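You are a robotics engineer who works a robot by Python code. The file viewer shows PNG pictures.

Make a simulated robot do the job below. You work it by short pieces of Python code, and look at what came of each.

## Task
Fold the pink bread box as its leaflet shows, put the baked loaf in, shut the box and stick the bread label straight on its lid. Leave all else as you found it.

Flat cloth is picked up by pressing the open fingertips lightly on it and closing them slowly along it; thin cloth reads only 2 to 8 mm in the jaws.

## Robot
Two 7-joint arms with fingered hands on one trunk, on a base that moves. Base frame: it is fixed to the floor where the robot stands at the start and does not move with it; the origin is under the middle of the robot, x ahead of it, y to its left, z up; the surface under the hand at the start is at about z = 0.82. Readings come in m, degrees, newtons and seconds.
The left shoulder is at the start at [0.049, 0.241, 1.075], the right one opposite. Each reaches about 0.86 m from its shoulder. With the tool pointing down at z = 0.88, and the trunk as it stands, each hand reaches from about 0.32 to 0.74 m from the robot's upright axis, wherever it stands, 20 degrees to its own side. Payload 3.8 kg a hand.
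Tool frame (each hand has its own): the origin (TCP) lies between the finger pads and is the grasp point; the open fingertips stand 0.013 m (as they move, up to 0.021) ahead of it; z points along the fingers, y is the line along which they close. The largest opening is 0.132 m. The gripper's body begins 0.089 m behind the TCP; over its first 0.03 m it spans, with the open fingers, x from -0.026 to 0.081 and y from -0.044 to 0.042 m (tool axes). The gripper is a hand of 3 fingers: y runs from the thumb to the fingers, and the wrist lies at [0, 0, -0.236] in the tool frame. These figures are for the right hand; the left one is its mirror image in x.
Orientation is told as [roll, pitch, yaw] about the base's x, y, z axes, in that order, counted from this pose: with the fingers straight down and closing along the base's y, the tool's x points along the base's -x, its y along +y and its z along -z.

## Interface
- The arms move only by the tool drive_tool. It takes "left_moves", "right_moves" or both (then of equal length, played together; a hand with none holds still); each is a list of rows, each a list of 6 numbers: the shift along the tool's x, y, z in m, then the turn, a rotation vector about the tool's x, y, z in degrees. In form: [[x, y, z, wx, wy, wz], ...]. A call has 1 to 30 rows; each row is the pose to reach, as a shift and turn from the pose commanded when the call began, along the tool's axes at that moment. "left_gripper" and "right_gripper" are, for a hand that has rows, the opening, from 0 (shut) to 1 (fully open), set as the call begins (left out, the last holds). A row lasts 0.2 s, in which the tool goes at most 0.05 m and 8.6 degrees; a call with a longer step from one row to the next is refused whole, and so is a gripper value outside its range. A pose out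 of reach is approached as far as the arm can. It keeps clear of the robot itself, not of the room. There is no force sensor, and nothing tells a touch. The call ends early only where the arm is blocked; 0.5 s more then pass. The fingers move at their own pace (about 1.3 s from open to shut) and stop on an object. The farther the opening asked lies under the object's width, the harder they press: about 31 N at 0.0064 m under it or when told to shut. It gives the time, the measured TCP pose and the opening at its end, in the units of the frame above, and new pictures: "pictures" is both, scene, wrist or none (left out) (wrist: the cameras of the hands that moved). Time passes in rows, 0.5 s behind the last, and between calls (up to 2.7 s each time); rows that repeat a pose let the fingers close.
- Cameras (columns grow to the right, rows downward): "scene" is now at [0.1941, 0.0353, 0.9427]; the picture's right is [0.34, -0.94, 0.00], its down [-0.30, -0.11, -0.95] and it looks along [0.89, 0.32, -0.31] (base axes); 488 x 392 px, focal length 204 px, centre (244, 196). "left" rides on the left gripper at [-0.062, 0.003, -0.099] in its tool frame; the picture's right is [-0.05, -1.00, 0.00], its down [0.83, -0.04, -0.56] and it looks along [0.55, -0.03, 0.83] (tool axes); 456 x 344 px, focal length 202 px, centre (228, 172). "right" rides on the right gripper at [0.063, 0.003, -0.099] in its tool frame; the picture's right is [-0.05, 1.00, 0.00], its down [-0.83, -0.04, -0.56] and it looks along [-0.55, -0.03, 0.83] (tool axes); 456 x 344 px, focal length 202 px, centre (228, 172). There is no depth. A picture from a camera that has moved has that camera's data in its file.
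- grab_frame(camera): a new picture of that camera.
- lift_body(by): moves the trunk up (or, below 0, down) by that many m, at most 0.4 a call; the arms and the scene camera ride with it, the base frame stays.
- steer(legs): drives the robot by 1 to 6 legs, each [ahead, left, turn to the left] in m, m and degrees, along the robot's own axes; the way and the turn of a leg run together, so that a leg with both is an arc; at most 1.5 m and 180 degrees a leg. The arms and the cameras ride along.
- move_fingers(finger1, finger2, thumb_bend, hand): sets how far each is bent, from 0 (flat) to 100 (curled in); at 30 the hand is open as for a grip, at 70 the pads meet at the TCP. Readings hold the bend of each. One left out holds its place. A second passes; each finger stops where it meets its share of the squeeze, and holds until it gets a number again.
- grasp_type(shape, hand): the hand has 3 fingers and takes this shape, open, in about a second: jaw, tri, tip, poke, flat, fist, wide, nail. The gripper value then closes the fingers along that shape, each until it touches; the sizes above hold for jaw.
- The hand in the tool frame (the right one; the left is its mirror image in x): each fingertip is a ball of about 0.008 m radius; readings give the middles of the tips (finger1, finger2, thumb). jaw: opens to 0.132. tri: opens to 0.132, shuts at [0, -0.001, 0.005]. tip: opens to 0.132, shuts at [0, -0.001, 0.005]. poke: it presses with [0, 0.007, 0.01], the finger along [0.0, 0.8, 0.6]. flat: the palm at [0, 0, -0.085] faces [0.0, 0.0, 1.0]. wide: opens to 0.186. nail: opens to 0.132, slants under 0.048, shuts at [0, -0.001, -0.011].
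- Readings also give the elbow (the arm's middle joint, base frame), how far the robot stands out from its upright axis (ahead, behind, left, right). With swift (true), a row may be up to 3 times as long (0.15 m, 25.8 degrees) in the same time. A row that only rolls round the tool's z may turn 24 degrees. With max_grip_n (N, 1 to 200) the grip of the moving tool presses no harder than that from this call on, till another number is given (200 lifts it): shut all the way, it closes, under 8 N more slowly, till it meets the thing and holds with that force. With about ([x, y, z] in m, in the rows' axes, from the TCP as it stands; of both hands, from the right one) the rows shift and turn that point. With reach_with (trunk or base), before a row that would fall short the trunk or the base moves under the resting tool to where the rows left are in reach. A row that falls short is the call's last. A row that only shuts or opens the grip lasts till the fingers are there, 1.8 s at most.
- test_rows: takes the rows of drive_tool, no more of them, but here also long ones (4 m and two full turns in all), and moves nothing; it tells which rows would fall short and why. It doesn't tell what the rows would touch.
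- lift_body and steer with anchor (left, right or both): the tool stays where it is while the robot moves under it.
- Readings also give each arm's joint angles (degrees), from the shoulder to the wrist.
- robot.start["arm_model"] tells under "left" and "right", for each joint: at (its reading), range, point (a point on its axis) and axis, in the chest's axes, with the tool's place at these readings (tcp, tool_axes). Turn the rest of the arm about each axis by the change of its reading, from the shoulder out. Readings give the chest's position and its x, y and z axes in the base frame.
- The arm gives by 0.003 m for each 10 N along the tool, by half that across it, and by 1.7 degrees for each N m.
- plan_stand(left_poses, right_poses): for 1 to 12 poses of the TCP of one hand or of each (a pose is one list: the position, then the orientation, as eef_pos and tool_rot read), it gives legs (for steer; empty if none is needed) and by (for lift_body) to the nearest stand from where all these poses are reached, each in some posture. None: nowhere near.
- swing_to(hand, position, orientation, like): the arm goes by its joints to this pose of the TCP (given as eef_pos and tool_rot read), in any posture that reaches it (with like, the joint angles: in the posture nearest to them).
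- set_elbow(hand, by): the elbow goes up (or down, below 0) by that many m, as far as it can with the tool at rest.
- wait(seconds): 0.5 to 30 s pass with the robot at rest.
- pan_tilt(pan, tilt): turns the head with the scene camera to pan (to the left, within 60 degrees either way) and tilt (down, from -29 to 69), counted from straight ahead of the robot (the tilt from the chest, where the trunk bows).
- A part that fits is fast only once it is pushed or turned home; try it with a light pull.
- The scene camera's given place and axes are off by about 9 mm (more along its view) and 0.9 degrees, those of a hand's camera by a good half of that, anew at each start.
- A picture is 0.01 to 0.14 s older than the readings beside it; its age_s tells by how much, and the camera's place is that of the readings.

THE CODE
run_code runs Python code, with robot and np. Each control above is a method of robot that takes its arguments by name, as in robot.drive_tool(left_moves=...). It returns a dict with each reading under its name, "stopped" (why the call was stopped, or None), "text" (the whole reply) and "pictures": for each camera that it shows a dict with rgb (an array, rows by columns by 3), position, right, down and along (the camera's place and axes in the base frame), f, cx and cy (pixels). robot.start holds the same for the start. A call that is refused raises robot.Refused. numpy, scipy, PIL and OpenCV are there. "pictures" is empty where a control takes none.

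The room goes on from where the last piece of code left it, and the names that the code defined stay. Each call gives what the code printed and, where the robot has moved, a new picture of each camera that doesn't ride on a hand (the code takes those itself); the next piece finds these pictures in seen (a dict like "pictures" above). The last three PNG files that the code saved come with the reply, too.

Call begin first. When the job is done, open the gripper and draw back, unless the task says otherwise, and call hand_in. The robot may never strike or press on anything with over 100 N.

Request:
begin()

```text
The code runs in /workdir/runs/start0.
time_s: 0.0
left_eef_pos: [0.32, 0.4662, 1.055]
left_tool_rot: [0.0, 0.0, -0.1]
left_finger_gap: 0.1319
left_shape: jaw
left_bend: [30.0, 30.0, 30.0]
left_fingertips: [[-0.0119, 0.0743, 0.0049], [0.0126, 0.0749, 0.005], [0.001, -0.0744, 0.0032]]
left_joint angles: [-40.1, 97.6, 97.3, 108.0, -67.4, 115.2, -64.9]
left_elbow: [0.065, 0.5538, 1.1547]
right_eef_pos: [0.371, 0.0335, 0.9933]
right_tool_rot: [0.0, 0.0, -0.2]
right_finger_gap: 0.1321
right_shape: jaw
right_bend: [30.0, 30.0, 30.0]
right_fingertips: [[0.012, 0.0746, 0.0051], [-0.0121, 0.0743, 0.0055], [-0.0001, -0.0752, 0.0036]]
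right_joint angles: [120.0, 33.3, -54.4, 107.4, 102.9, -108.3, 13.6]
right_elbow: [0.4053, -0.2472, 1.1278]
trunk travel left (down, up): [-0.375, 0.107]
robot x, y, heading: [0.0002, 0.002, -0.3]
stands out: [0.471, 0.28, 0.624, 0.316]
chest position: [0.0403, -0.0006, 1.0742]
chest axes: [[0.8929, 0.0, -0.4503], [0.0, 1.0, 0.0], [0.4503, 0.0, 0.8929]]
head pan, tilt: [19.6, 18.3]
at 0 s; pictures: scene
```

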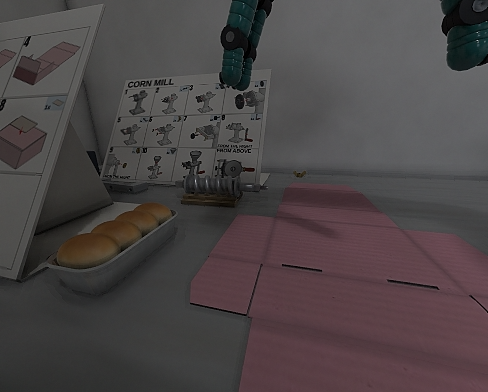

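```python
from PIL import Image
import json
print(robot.start.keys())
print(robot.start['text'])
print(robot.start['arm_model'])
def save(p,name,s=2):
    im=Image.fromarray(p['rgb']); im=im.resize((im.width*s,im.height*s),Image.LANCZOS); im.save(name)
for c in ['left','right']:
    r=robot.grab_frame(camera=c)
    print(r.keys(), r['text'])
    save(r['pictures'][c],c+'.png')
```

```text
dict_keys(['stopped', 'text', 'time_s', 'left_eef_pos', 'left_tool_rot', 'left_finger_gap', 'left_shape', 'left_bend', 'left_fingertips', 'left_joint angles', 'left_elbow', 'right_eef_pos', 'right_tool_rot', 'right_finger_gap', 'right_shape', 'right_bend', 'right_fingertips', 'right_joint angles', 'right_elbow', 'trunk travel left (down, up)', 'robot x, y, heading', 'stands out', 'chest position', 'chest axes', 'head pan, tilt', 'pictures', 'arm_model'])
time_s: 0.0
left_eef_pos: [0.32, 0.4662, 1.055]
left_tool_rot: [0.0, 0.0, -0.1]
left_finger_gap: 0.1319
left_shape: jaw
left_bend: [30.0, 30.0, 30.0]
left_fingertips: [[-0.0119, 0.0743, 0.0049], [0.0126, 0.0749, 0.005], [0.001, -0.0744, 0.0032]]
left_joint angles: [-40.1, 97.6, 97.3, 108.0, -67.4, 115.2, -64.9]
left_elbow: [0.065, 0.5538, 1.1547]
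right_eef_pos: [0.371, 0.0335, 0.9933]
right_tool_rot: [0.0, 0.0, -0.2]
right_finger_gap: 0.1321
right_shape: jaw
right_bend: [30.0, 30.0, 30.0]
right_fingertips: [[0.012, 0.0746, 0.0051], [-0.0121, 0.0743, 0.0055], [-0.0001, -0.0752, 0.0036]]
right_joint angles: [120.0, 33.3, -54.4, 107.4, 102.9, -108.3, 13.6]
right_elbow: [0.4053, -0.2472, 1.1278]
trunk travel left (down, up): [-0.375, 0.107]
robot x, y, heading: [0.0002, 0.002, -0.3]
stands out: [0.471, 0.28, 0.624, 0.316]
chest position: [0.0403, -0.0006, 1.0742]
chest axes: [[0.8929, 0.0, -0.4503], [0.0, 1.0, 0.0], [0.4503, 0.0, 0.8929]]
head pan, tilt: [19.6, 18.3]
{'left': {'at': [-40.12, 97.55, 97.32, 107.98, -67.4, 115.16, -64.89], 'range': [[-66.0, 170.0], [-23.0, 147.0], [-147.0, 147.0], [2.0, 144.0], [-164.0, 164.0], [-115.0, 115.0], [-172.0, 172.0]], 'point': [[0.02, 0.1739, 0.0], [0.0069, 0.2415, 0.0046], [-0.0036, 0.3362, 0.0209], [-0.0122, 0.5548, 0.084], [0.0411, 0.5449, 0.1677], [0.1504, 0.467, 0.3192], [0.1751, 0.467, 0.2701]], 'axis': [[0.0, -0.9553, -0.2955], [0.7646, 0.1904, -0.6157], [0.1079, -0.9797, -0.169], [0.8394, 0.1809, -0.5126], [-0.54, 0.3848, -0.7485], [0.3797, 0.9051, 0.1914], [-0.4503, 0.0001, 0.8929]], 'slides': [False, False, False, False, False, False, False], 'tcp': [0.2568, 0.467, 0.1082], 'tool_axes': [[-0.8929, 0.0008, -0.4503], [0.0008, 1.0, 0.0003], [0.4503, -0.0001, -0.8929]]}, 'right': {'at': [120.02, 33.29, -54.35, 107.37, 102.91, -108.34, 13.63], 'range': [[-66.0, 170.0], [-23.0, 147.0], [-147.0, 147.0], [2.0, 144.0], [-164.0, 164.0], [-115.0, 115.0], [-172.0, 172.0]], 'point': [[0.02, -0.1739, 0.0], [0.0377, -0.2339, 0.0292], [0.1181, -0.2458, 0.0816], [0.303, -0.2461, 0.2143], [0.2932, -0.1535, 0.25], [0.2244, 0.0333, 0.2867], [0.2492, 0.0333, 0.2376]], 'axis': [[0.0, -0.9553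, 0.2955], [0.5003, -0.2559, -0.8272], [0.8319, -0.123, 0.5411], [-0.5465, -0.3509, 0.7604], [-0.3403, 0.9227, 0.1812], [0.8679, 0.234, 0.4381], [0.4505, 0.0005, -0.8928]], 'slides': [False, False, False, False, False, False, False], 'tcp': [0.3309, 0.0334, 0.0757], 'tool_axes': [[-0.8928, 0.0017, -0.4505], [0.0013, 1.0, 0.0012], [0.4505, 0.0005, -0.8928]]}}
dict_keys(['stopped', 'text', 'taken', 'pictures']) taken
dict_keys(['stopped', 'text', 'taken', 'pictures']) taken
at 0 s; pictures: left.png, right.png
```

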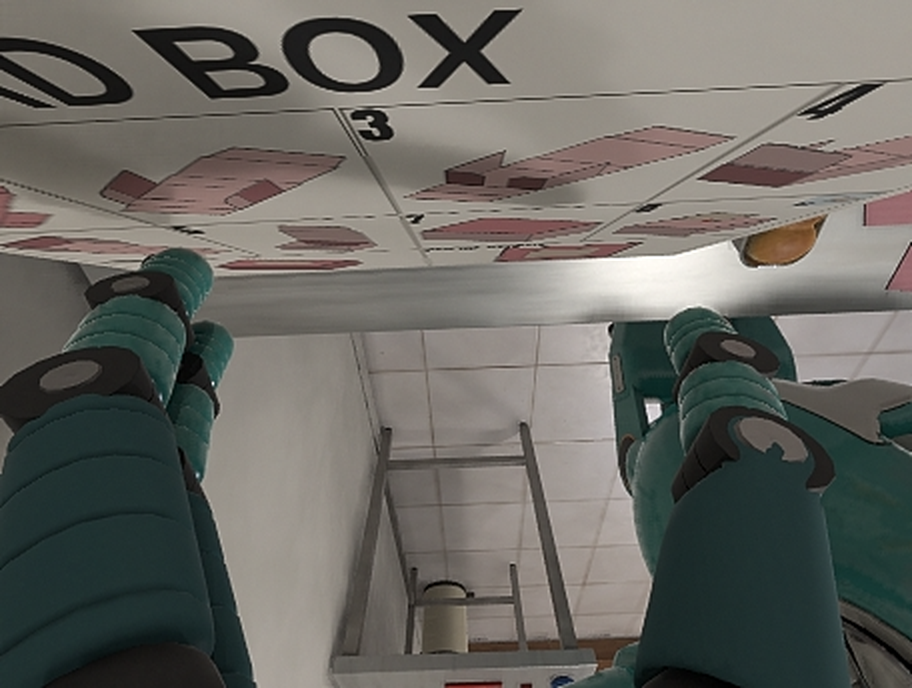

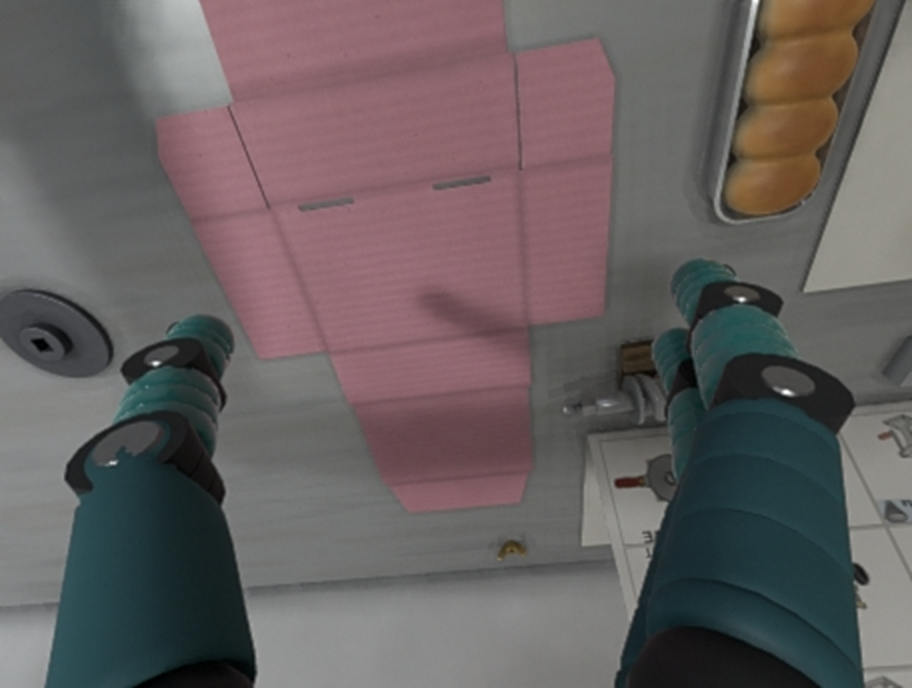

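```python
def pt(pan,tilt,name,s=2):
    r=robot.pan_tilt(pan=pan,tilt=tilt); p=r['pictures']['scene']; save(p,name,s)
    print({k:np.round(v,4).tolist() for k,v in p.items() if k!='rgb'})
    return p
p1=pt(60,5,'a.png',3)
p2=pt(-45,20,'b.png')
p3=pt(0,45,'c.png')
```

```text
{'position': [0.1678, 0.0749, 0.9672], 'right': [0.7162, -0.6979, 0.0], 'down': [-0.0606, -0.0622, -0.9962], 'along': [0.6953, 0.7135, -0.0868], 'f': 204.5, 'cx': 244.0, 'cy': 196.0, 'age_s': 0.106}
{'position': [0.1693, -0.0743, 0.9396], 'right': [-0.7059, -0.7083, 0.0], 'down': [-0.2417, 0.2409, -0.94], 'along': [0.6658, -0.6636, -0.3412], 'f': 204.5, 'cx': 244.0, 'cy': 196.0, 'age_s': 0.104}
{'position': [0.1851, 0.0, 0.8961], 'right': [0.0004, -1.0, 0.0], 'down': [-0.7082, -0.0003, -0.706], 'along': [0.706, 0.0003, -0.7082], 'f': 204.5, 'cx': 244.0, 'cy': 196.0, 'age_s': 0.095}
at 5 s; pictures: scene, a.png, b.png, c.png
```

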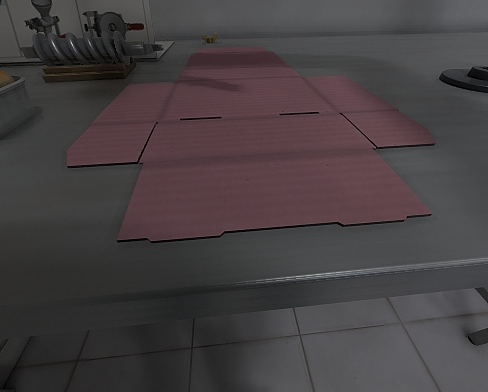

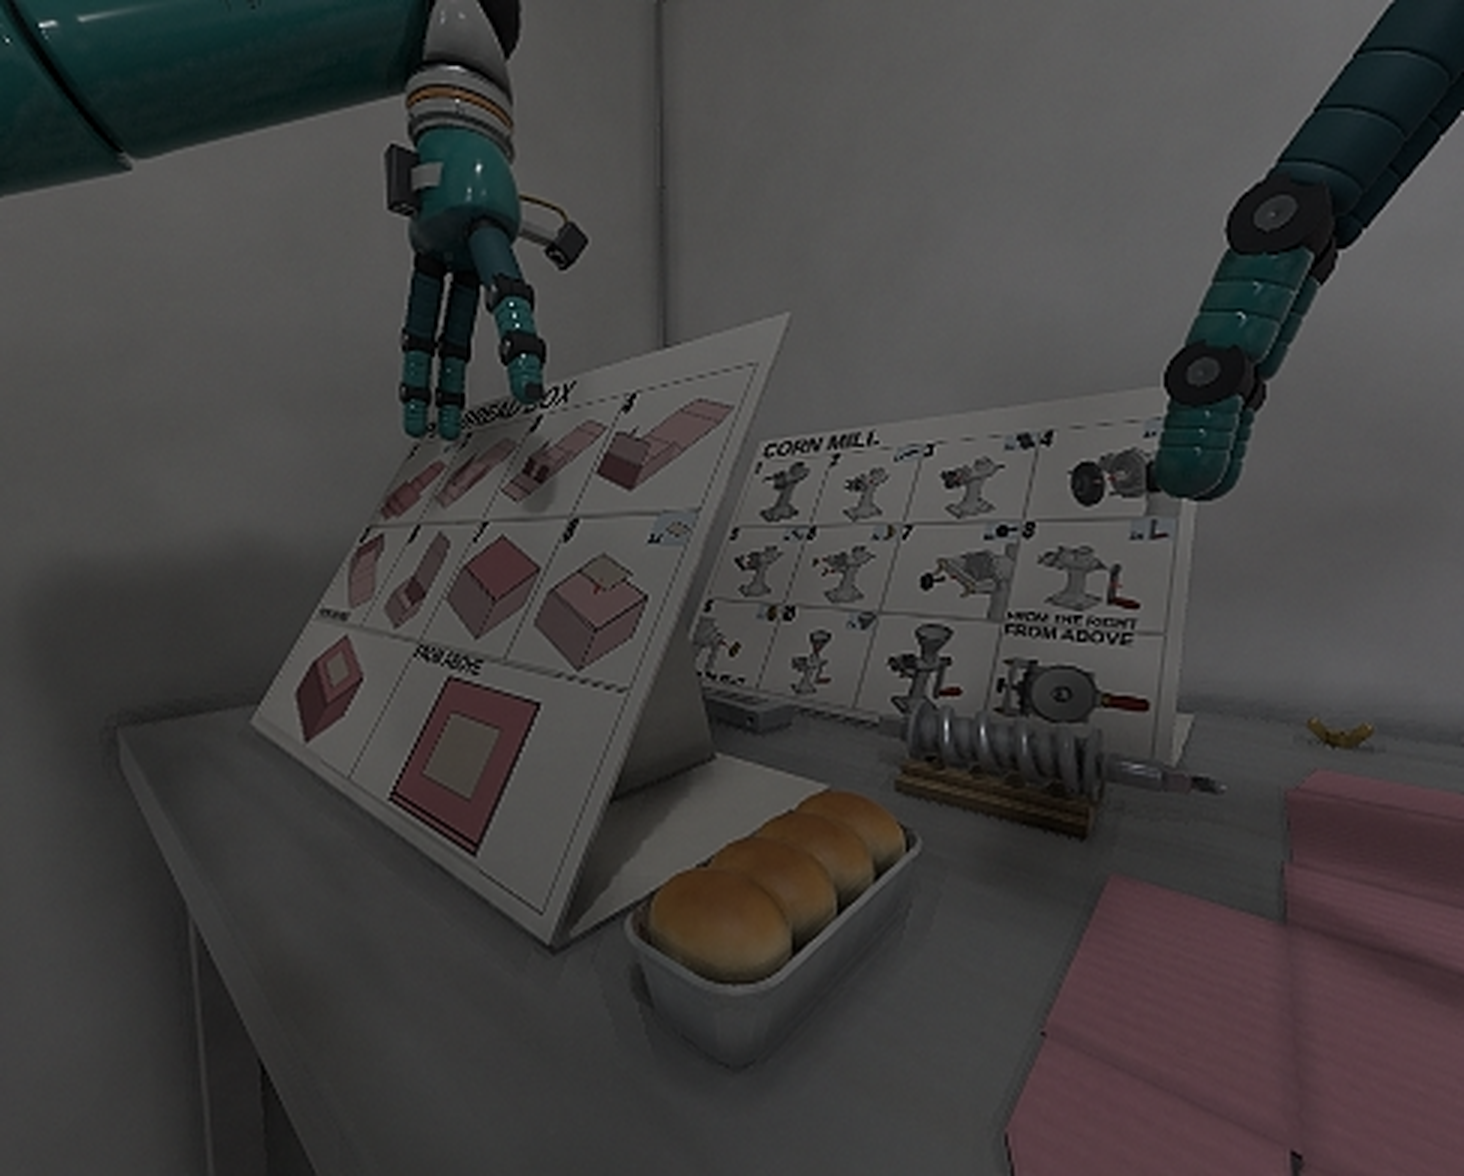

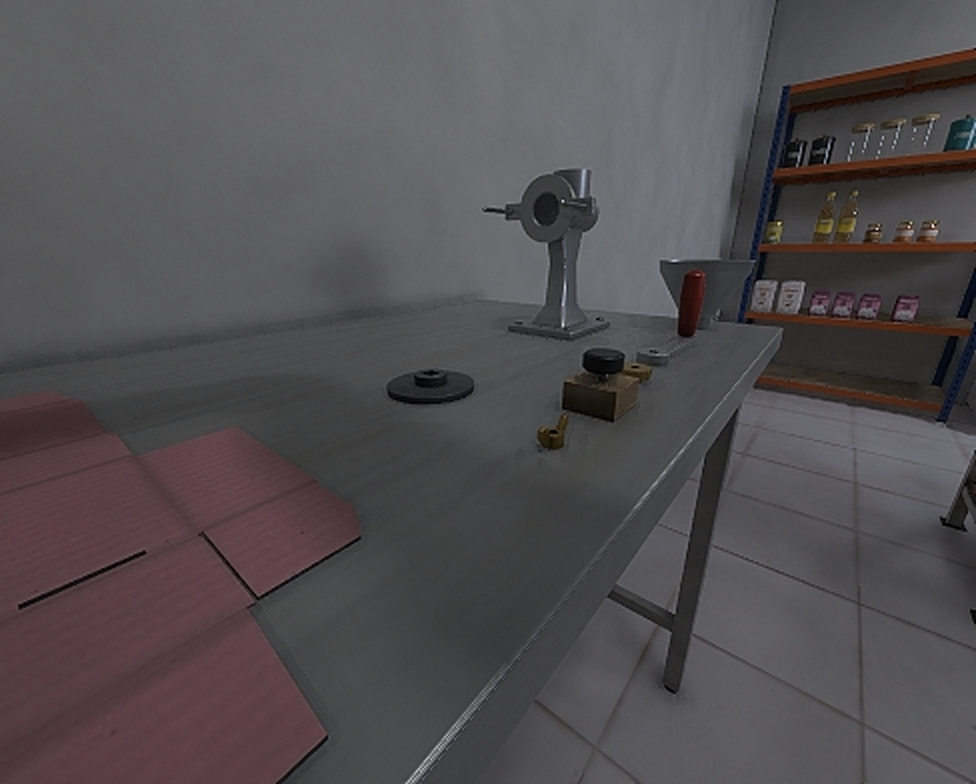

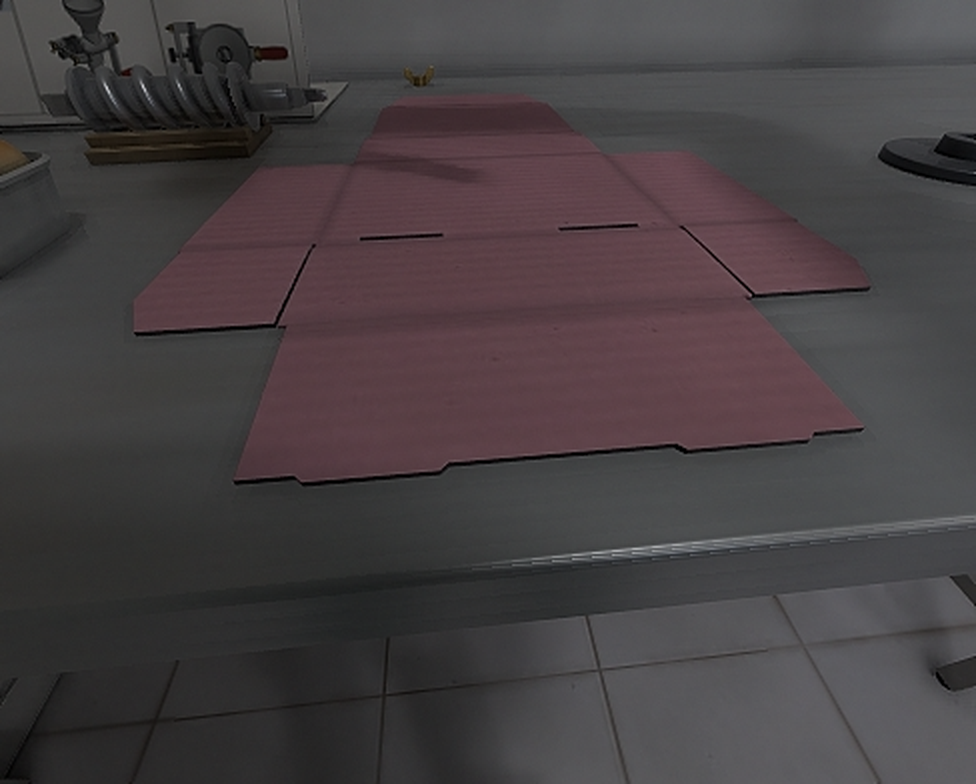

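```python
from scipy.spatial.transform import Rotation as Rot, Slerp
import cv2
R0=np.diag([-1.,1,-1])
def rpy2R(rpy): return Rot.from_euler('xyz',rpy,degrees=True).as_matrix()@R0
def R2rpy(R): return Rot.from_matrix(R@R0).as_euler('xyz',degrees=True)
def ray(p,u,v):
    d=np.array(p['along'])+np.array(p['right'])*(u-p['cx'])/p['f']+np.array(p['down'])*(v-p['cy'])/p['f']
    return np.array(p['position']),d/np.linalg.norm(d)
def onz(p,u,v,z=0.82,s=1):
    o,d=ray(p,u/s,v/s); return o+d*(z-o[2])/d[2]
def proj(p,X):
    X=np.array(X,float)-np.array(p['position']); a=X@np.array(p['along'])
    return np.stack([p['cx']+p['f']*(X@np.array(p['right']))/a, p['cy']+p['f']*(X@np.array(p['down']))/a],-1)
def tri(obs):
    A=np.zeros((3,3));b=np.zeros(3)
    for p,u,v in obs:
        o,d=ray(p,u,v);M=np.eye(3)-np.outer(d,d);A+=M;b+=M@o
    X=np.linalg.solve(A,b); return X,[np.round(proj(p,X)-[u,v],1).tolist() for p,u,v in obs]
np.set_printoptions(precision=4,suppress=True,linewidth=160)
for n,uv in dict(leafR=(553,948),leafL=(250,724),tin_near=(738,1065),tab_corner=(118,730),leafback=(825,790)).items(): print(n,onz(p1,*uv,s=3))
for n,uv in dict(a=(236,482),b=(863,429),c=(134,332),d=(870,289),e=(315,244),f=(682,227),g=(362,165),h=(604,153),i=(395,97),j=(530,95),edge=(0,612),edge2=(976,520)).items(): print(n,onz(p3,*uv,s=2))
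```

```text
leafR [0.2666 0.268  0.82  ]
leafL [0.2248 0.6721 0.82  ]
tin_near [0.2798 0.1874 0.82  ]
tab_corner [0.1513 0.7231 0.82  ]
leafback [0.446  0.2833 0.82  ]
a [0.2336 0.0543 0.82  ]
b [ 0.2484 -0.0903  0.82  ]
c [0.287 0.109 0.82 ]
d [ 0.312  -0.1339  0.82  ]
e [0.3468 0.0712 0.82  ]
f [ 0.3634 -0.0852  0.82  ]
g [0.4494 0.0742 0.82  ]
h [ 0.4734 -0.0729  0.82  ]
i [0.6504 0.0872 0.82  ]
j [ 0.66   -0.0398  0.82  ]
edge [0.2078 0.0835 0.82  ]
edge2 [ 0.2248 -0.0977  0.82  ]
at 5 s; pictures: none, as the robot has not moved
```

```python
S={}
def upd(r):
    for k,v in r.items():
        if k not in('pictures','text'): S[k]=v
    return r
upd(robot.start); upd(robot.wait(seconds=0.5))
CMD={h:(np.array(S[h+'_eef_pos']),rpy2R(S[h+'_tool_rot'])) for h in('left','right')}
def meas(h): return np.array(S[h+'_eef_pos']),rpy2R(S[h+'_tool_rot'])
def sync(*hs):
    for h in (hs or ('left','right')): CMD[h]=meas(h)
def row(h,P,R):
    p0,r0=CMD[h]; return list(map(float,r0.T@(np.array(P)-p0)))+list(map(float,Rot.from_matrix(r0.T@R).as_rotvec(degrees=True)))
def asR(r): 
    r=np.array(r,float); return r if r.shape==(3,3) else rpy2R(r)
def nsteps(a,b,v,w):
    return max(1,int(np.ceil(max(np.linalg.norm(np.array(b[0])-a[0])/v,np.degrees(Rot.from_matrix(a[1].T@b[1]).magnitude())/w)-1e-6)))
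def interp(a,b,n):
    rv=Rot.from_matrix(a[1].T@b[1]).as_rotvec()
    return [(a[0]+(np.array(b[0])-a[0])*t,a[1]@Rot.from_rotvec(rv*t).as_matrix()) for t in np.arange(1,n+1)/n]
def path(h,wps,v=0.03,w=7):
    cur=CMD[h];out=[]
    for P,R in wps:
        b=(np.array(P,float),cur[1] if R is None else asR(R)); out+=interp(cur,b,nsteps(cur,b,v,w)); cur=b
    return out
def brief(hs=('left','right')):
    for h in hs: print(h,S[h+'_eef_pos'],S[h+'_tool_rot'],'gap',S[h+'_finger_gap'],'err',np.round((meas(h)[0]-CMD[h][0])*1000,1),'elb',S[h+'_elbow'],'q',S[h+'_joint angles'])
def play(L=None,Rr=None,lg=None,rg=None,quiet=False,**kw):
    n=max(len(L or []),len(Rr or []))
    if L: L=L+[L[-1]]*(n-len(L))
    if Rr: Rr=Rr+[Rr[-1]]*(n-len(Rr))
    for i in range(0,n,30):
        a=dict(kw)
        if L:
            a['left_moves']=[row('left',*x) for x in L[i:i+30]]
            if lg is not None and i==0: a['left_gripper']=float(lg)
        if Rr:
            a['right_moves']=[row('right',*x) for x in Rr[i:i+30]]
            if rg is not None and i==0: a['right_gripper']=float(rg)
        r=upd(robot.drive_tool(**a))
        if L: CMD['left']=L[i:i+30][-1]
        if Rr: CMD['right']=Rr[i:i+30][-1]
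        if r['stopped']:
            print('STOPPED',r['stopped']); 
            brief([h for h,x in(('left',L),('right',Rr)) if x]); sync(*[h for h,x in(('left',L),('right',Rr)) if x]); return r
    if not quiet: brief([h for h,x in(('left',L),('right',Rr)) if x])
    return r
def go(h,P,R=None,g=None,v=0.03,w=7,**kw):
    pa=path(h,[(P,R)],v,w)
    return play(L=pa,lg=g,**kw) if h=='left' else play(Rr=pa,rg=g,**kw)
def test(h,wps):
    rows=[row(h,np.array(P,float),asR(R)) for P,R in wps]
    r=robot.test_rows(**{h+'_moves':rows}); return r['text']
def cam(c,name=None,s=2,gain=1.0):
    p=robot.grab_frame(camera=c)['pictures'][c]
    if name: 
        q=dict(p); q['rgb']=np.clip(p['rgb'].astype(float)*gain,0,255).astype(np.uint8); save(q,name,s)
    return p
print(test('left',[([0.2,0.47,1.08],[0,-50,0]),([0.15,0.47,1.02],[0,-95,0])]))
print(test('left',[([0.2,0.47,1.08],[0,0,90]),([0.15,0.47,1.0],[0,35,179])]))
print(test('left',[([0.2,0.47,1.08],[0,0,-90]),([0.15,0.47,1.0],[0,35,-179])]))
```

```text
every row is in reach
left fingertips at the last pose, as now bent (base frame): [[0.153, 0.545, 1.033], [0.155, 0.545, 1.009], [0.153, 0.396, 1.021]]
every row is in reach
left fingertips at the last pose, as now bent (base frame): [[0.141, 0.397, 0.989], [0.161, 0.396, 1.003], [0.153, 0.546, 0.997]]
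left hand would fall short: row 2 (row 2: joint 6, 7 at its end (1 is at the shoulder); short by 0.078 m and 80.0 degrees; another posture of the arm reaches the last pose; with reach_with the robot looks for a place from which the rows are in reach)
left fingertips at the last pose, as now bent (base frame): [[0.143, 0.397, 0.989], [0.163, 0.397, 1.003], [0.15, 0.546, 0.997]]
at 5 s; pictures: scene
```

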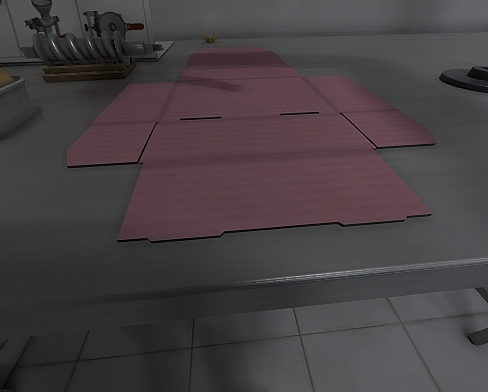

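```python
play(L=path('left',[([0.22,0.47,1.08],[0,-30,0]),([0.17,0.47,1.05],[0,-70,0]),([0.16,0.45,1.0],[0,-95,0])]))
robot.grasp_type(shape='wide',hand='left')
pl=cam('left','a.png',3,1.3)
```

```text
left [0.159, 0.4501, 1.0012] [178.8, -84.9, -178.9] gap 0.1319 err [-1.   0.1  1.2] elb [-0.0153, 0.2648, 0.7495] q [15.4, 0.0, 124.4, 140.8, -56.1, 94.4, -124.0]
at 10 s; pictures: scene, a.png
```

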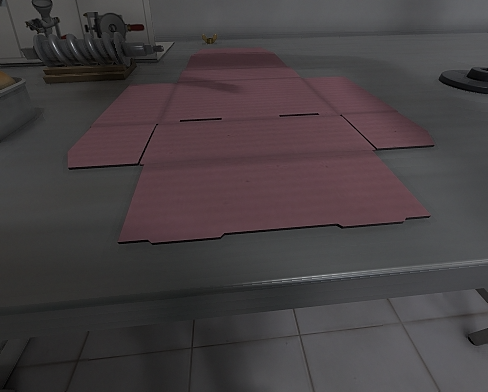

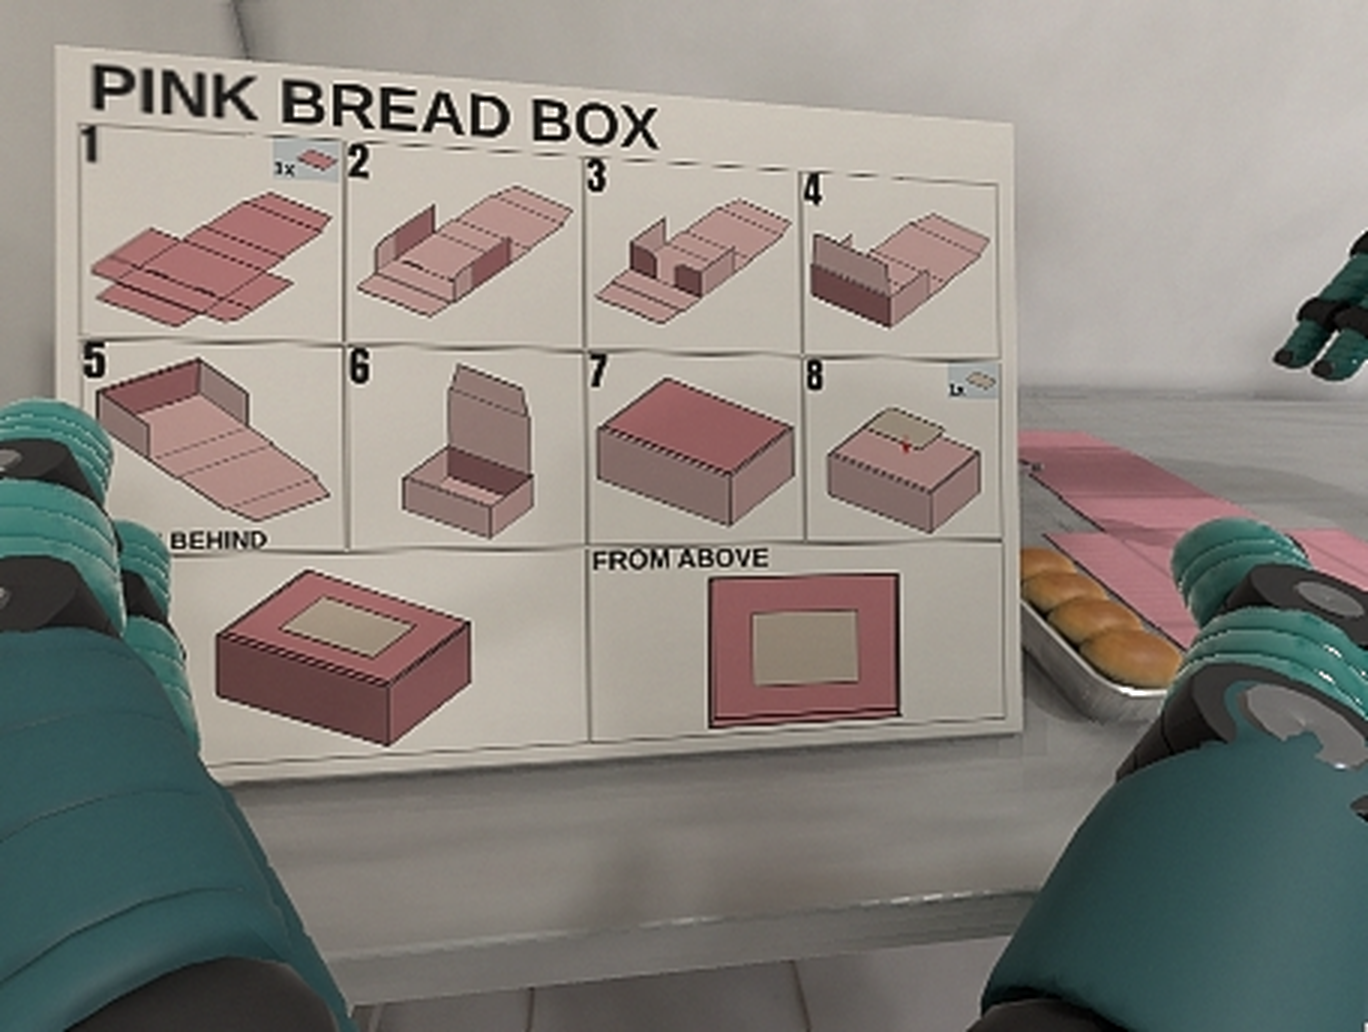

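```python
go('left',[0.225,0.52,1.01],[0,-95,0])
pa=cam('left','a.png',3,1.3)
go('left',[0.235,0.40,1.01],[0,-95,0])
pb=cam('left','b.png',3,1.3)
```

```text
left [0.2215, 0.5184, 1.01] [179.2, -85.1, -179.5] gap 0.1856 err [-3.5 -1.6  0. ] elb [0.0151, 0.3362, 0.7589] q [18.3, 12.3, 110.3, 134.0, -72.3, 89.9, -123.0]
left [0.2263, 0.4683, 1.0106] [179.3, -85.2, -179.4] gap 0.1856 err [-8.7 68.3  0.6] elb [0.0841, 0.3192, 0.7501] q [31.2, 11.2, 120.6, 143.8, -72.1, 102.4, -115.5]
at 12 s; pictures: scene, a.png, b.png
```

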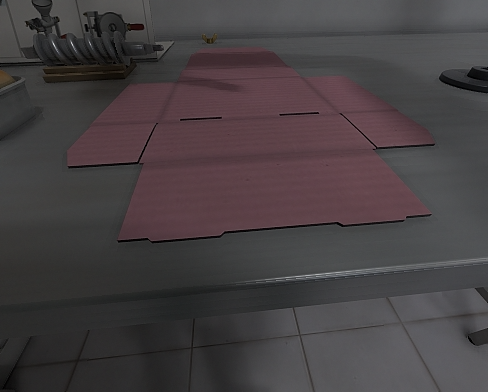

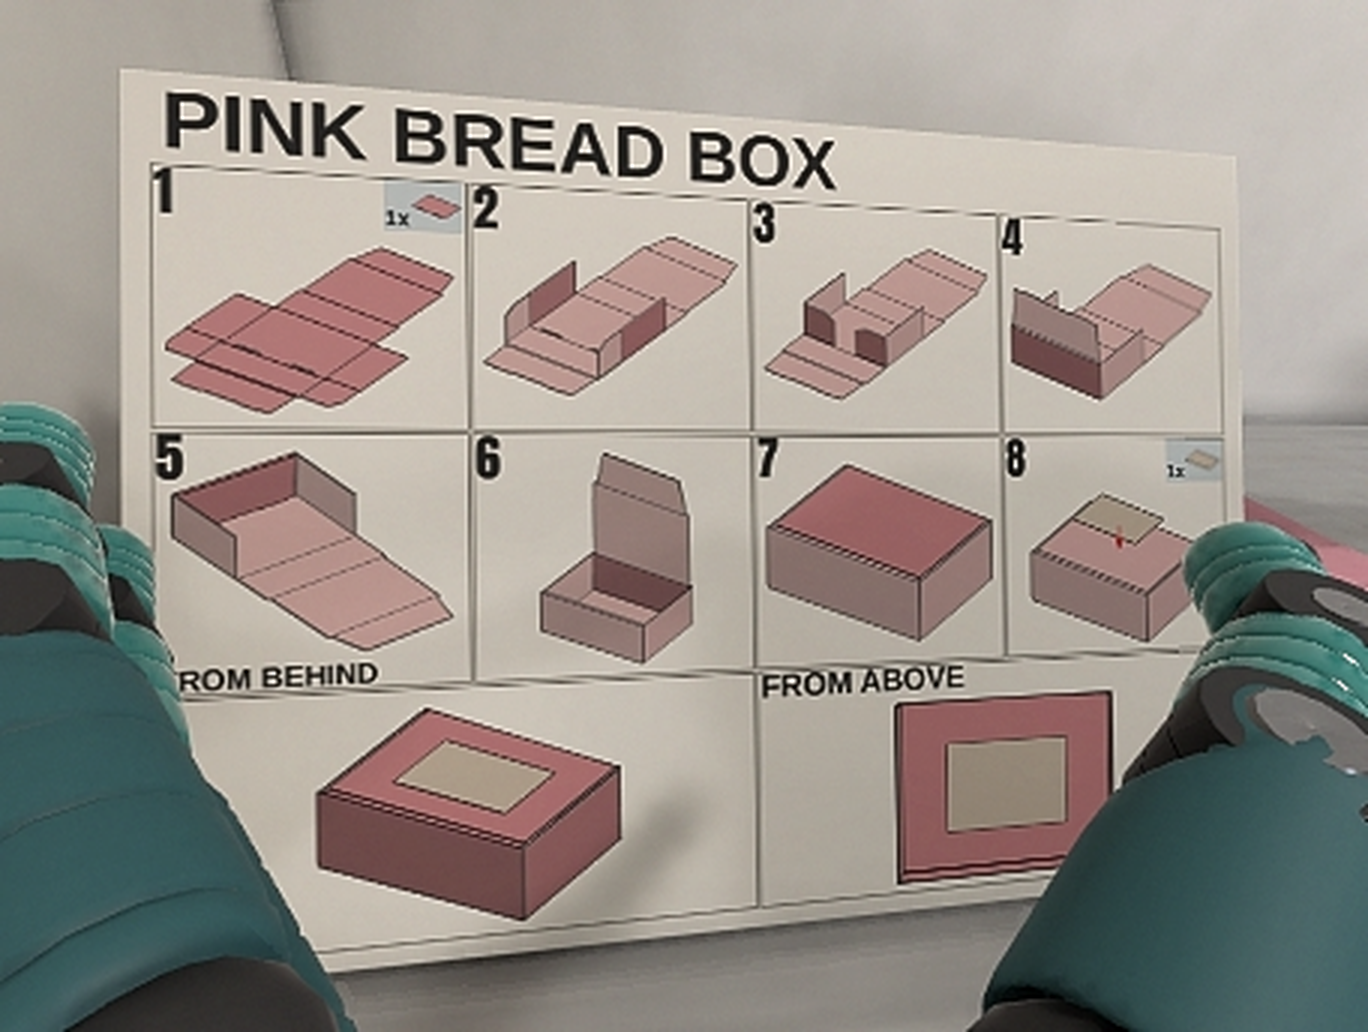

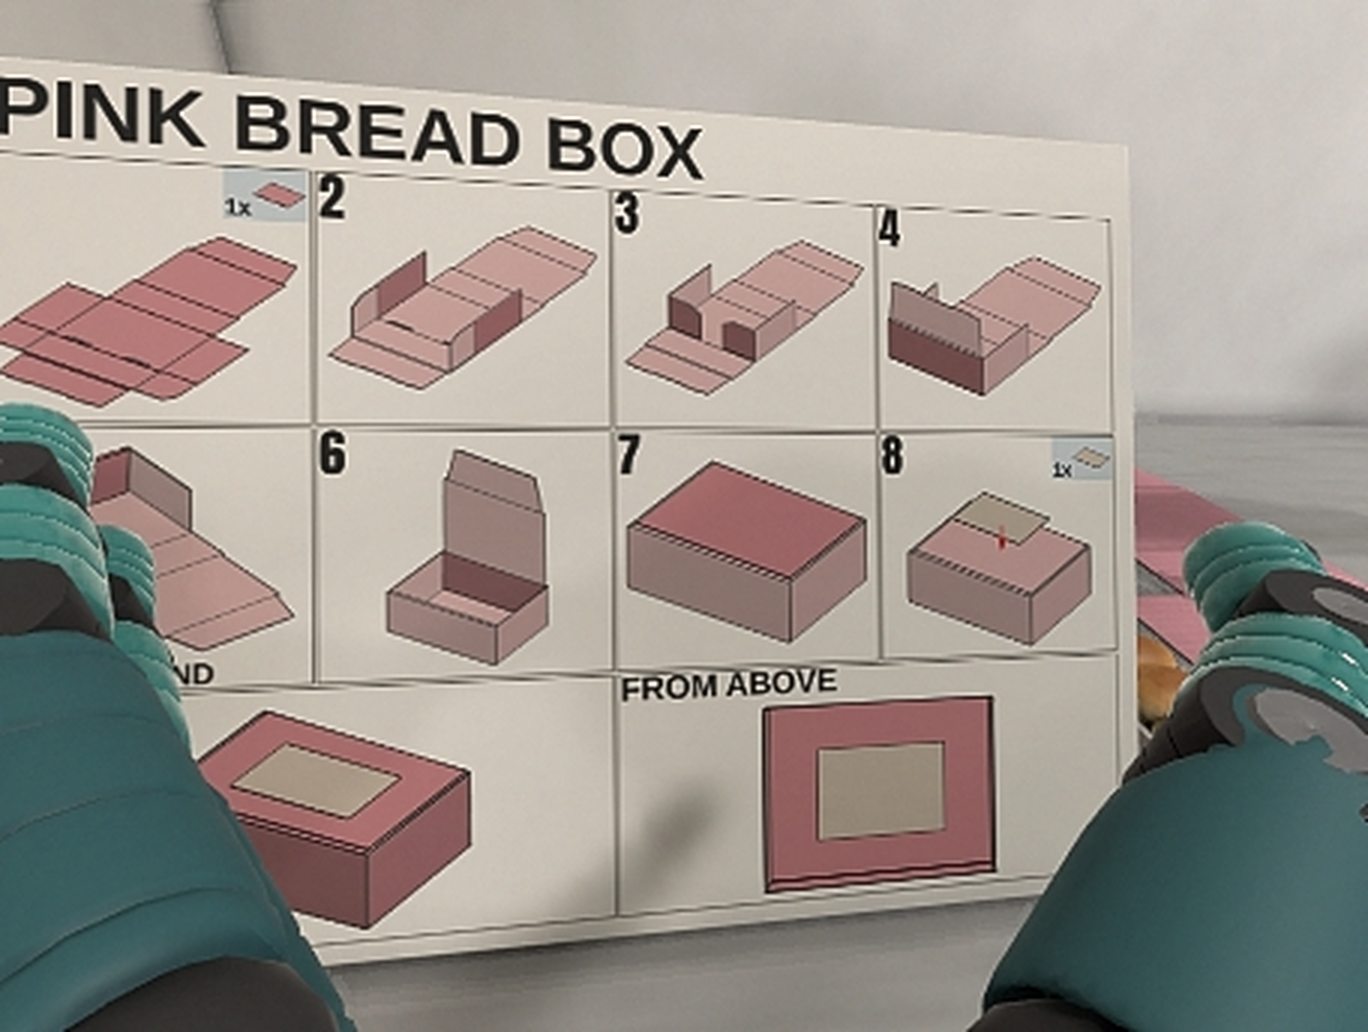

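```python
sync('left')
LAST={}
_play=play
def play(L=None,Rr=None,lg=None,rg=None,quiet=False,**kw):
    n=max(len(L or []),len(Rr or []))
    if L: L=L+[L[-1]]*(n-len(L))
    if Rr: Rr=Rr+[Rr[-1]]*(n-len(Rr))
    hs=[h for h,x in(('left',L),('right',Rr)) if x]
    for i in range(0,n,30):
        a=dict(kw)
        if L:
            a['left_moves']=[row('left',*x) for x in L[i:i+30]]
            if lg is not None and i==0: a['left_gripper']=float(lg)
        if Rr:
            a['right_moves']=[row('right',*x) for x in Rr[i:i+30]]
            if rg is not None and i==0: a['right_gripper']=float(rg)
        r=upd(robot.drive_tool(**a)); LAST['r']=r
        if L: CMD['left']=L[i:i+30][-1]
        if Rr: CMD['right']=Rr[i:i+30][-1]
        extra=[l for l in r['text'].split('\n') if l.split(':')[0] not in robot.start]
        if extra: print('NOTE',extra)
        if r['stopped'] or any('short' in l for l in extra):
            print('STOPPED',r['stopped']); brief(hs); sync(*hs); r['bad']=True; return r
    if not quiet: brief(hs)
    r['bad']=False
    return r
r=play(L=path('left',[([0.19,0.50,1.05],[0,-90,0]),([0.2,0.48,1.2],[0,-70,0]),([0.35,0.42,1.22],[0,-55,0])]))
print(r['text'])
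pa=cam('left','a.png',3,1.3)
```

```text
NOTE ["left joints allow a turn about the tool's z of: [110.0, -230.0]"]
left [0.3505, 0.4205, 1.221] [-0.6, -55.2, 0.5] gap 0.1856 err [0.5 0.5 1. ] elb [0.0085, 0.5576, 1.1337] q [-35.8, 87.5, 123.1, 122.5, -76.4, 89.8, -57.1]
time_s: 15.8
left_eef_pos: [0.3505, 0.4205, 1.221]
left_tool_rot: [-0.6, -55.2, 0.5]
left_finger_gap: 0.1856
left_shape: wide
left_bend: [2.0, 2.0, 0.0]
left_fingertips: [[-0.0123, 0.1022, -0.0116], [0.0124, 0.1015, -0.0125], [-0.0002, -0.1012, -0.0168]]
left_joint angles: [-35.8, 87.5, 123.1, 122.5, -76.4, 89.8, -57.1]
left_elbow: [0.0085, 0.5576, 1.1337]
right_eef_pos: [0.3699, 0.0332, 0.9935]
right_tool_rot: [0.0, 0.0, -0.2]
right_finger_gap: 0.1321
right_shape: jaw
right_bend: [30.0, 30.0, 30.0]
right_fingertips: [[0.012, 0.0746, 0.0051], [-0.0121, 0.0743, 0.0055], [-0.0001, -0.0752, 0.0036]]
right_joint angles: [119.9, 33.2, -54.3, 107.4, 102.8, -108.4, 13.6]
right_elbow: [0.4065, -0.247, 1.1266]
left joints allow a turn about the tool's z of: [110.0, -230.0]
trunk travel left (down, up): [-0.375, 0.107]
robot x, y, heading: [0.0002, 0.002, -0.3]
stands out: [0.471, 0.28, 0.63, 0.316]
chest position: [0.042, -0.0002, 1.075]
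chest axes: [[0.8933, 0.0, -0.4494], [0.0, 1.0, 0.0], [0.4494, 0.0, 0.8933]]
head pan, tilt: [0.0, 45.1]
at 16 s; pictures: scene, a.png
```

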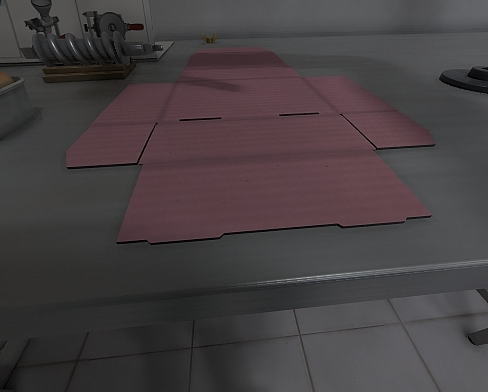

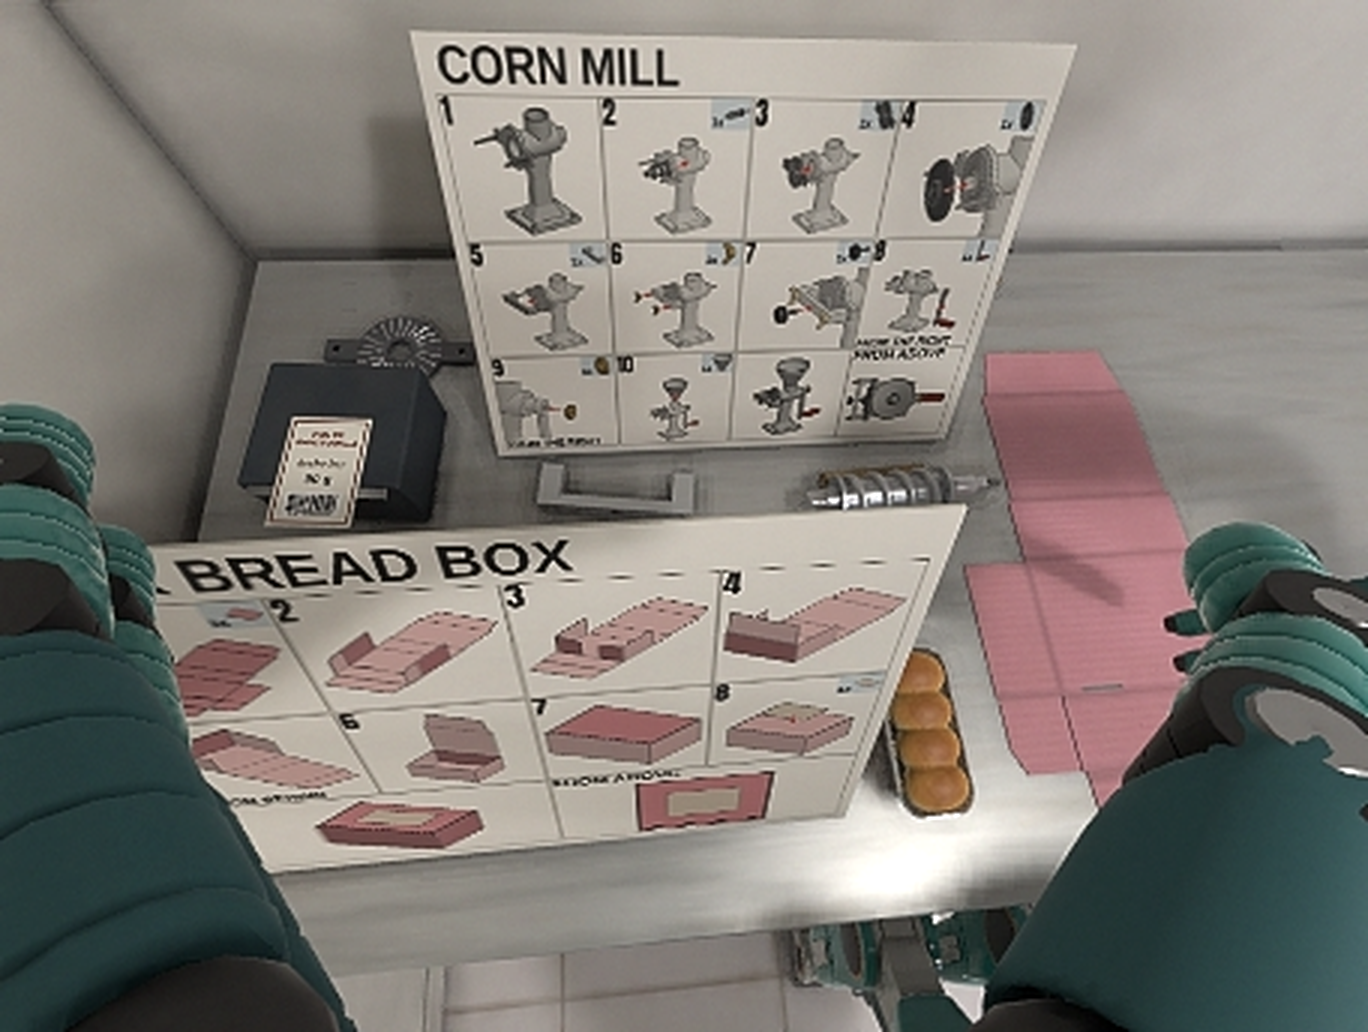

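```python
IGN=("joints allow a turn",)
pLab0=pa
r=go('left',[0.50,0.55,1.17],[0,-45,0])
pLab1=cam('left','a.png',3,1.3)
r=go('left',[0.50,0.62,1.13],[0,-35,0])
pLab2=cam('left','b.png',3,1.3)
```

```text
NOTE ["left joints allow a turn about the tool's z of: [80.0, -250.0]"]
left [0.4981, 0.552, 1.1699] [-0.3, -45.4, 0.3] gap 0.1856 err [-1.9  2.  -0.1] elb [0.0814, 0.5522, 1.1663] q [-44.5, 101.2, 104.4, 86.1, -81.0, 78.2, -84.5]
NOTE ["left joints allow a turn about the tool's z of: [70.0, -270.0]"]
left [0.502, 0.6215, 1.1304] [-0.1, -35.3, 0.0] gap 0.1856 err [2.  1.5 0.4] elb [0.1166, 0.5403, 1.1737] q [-45.8, 107.5, 100.1, 65.5, -79.0, 85.2, -100.0]
at 19 s; pictures: scene, a.png, b.png
```

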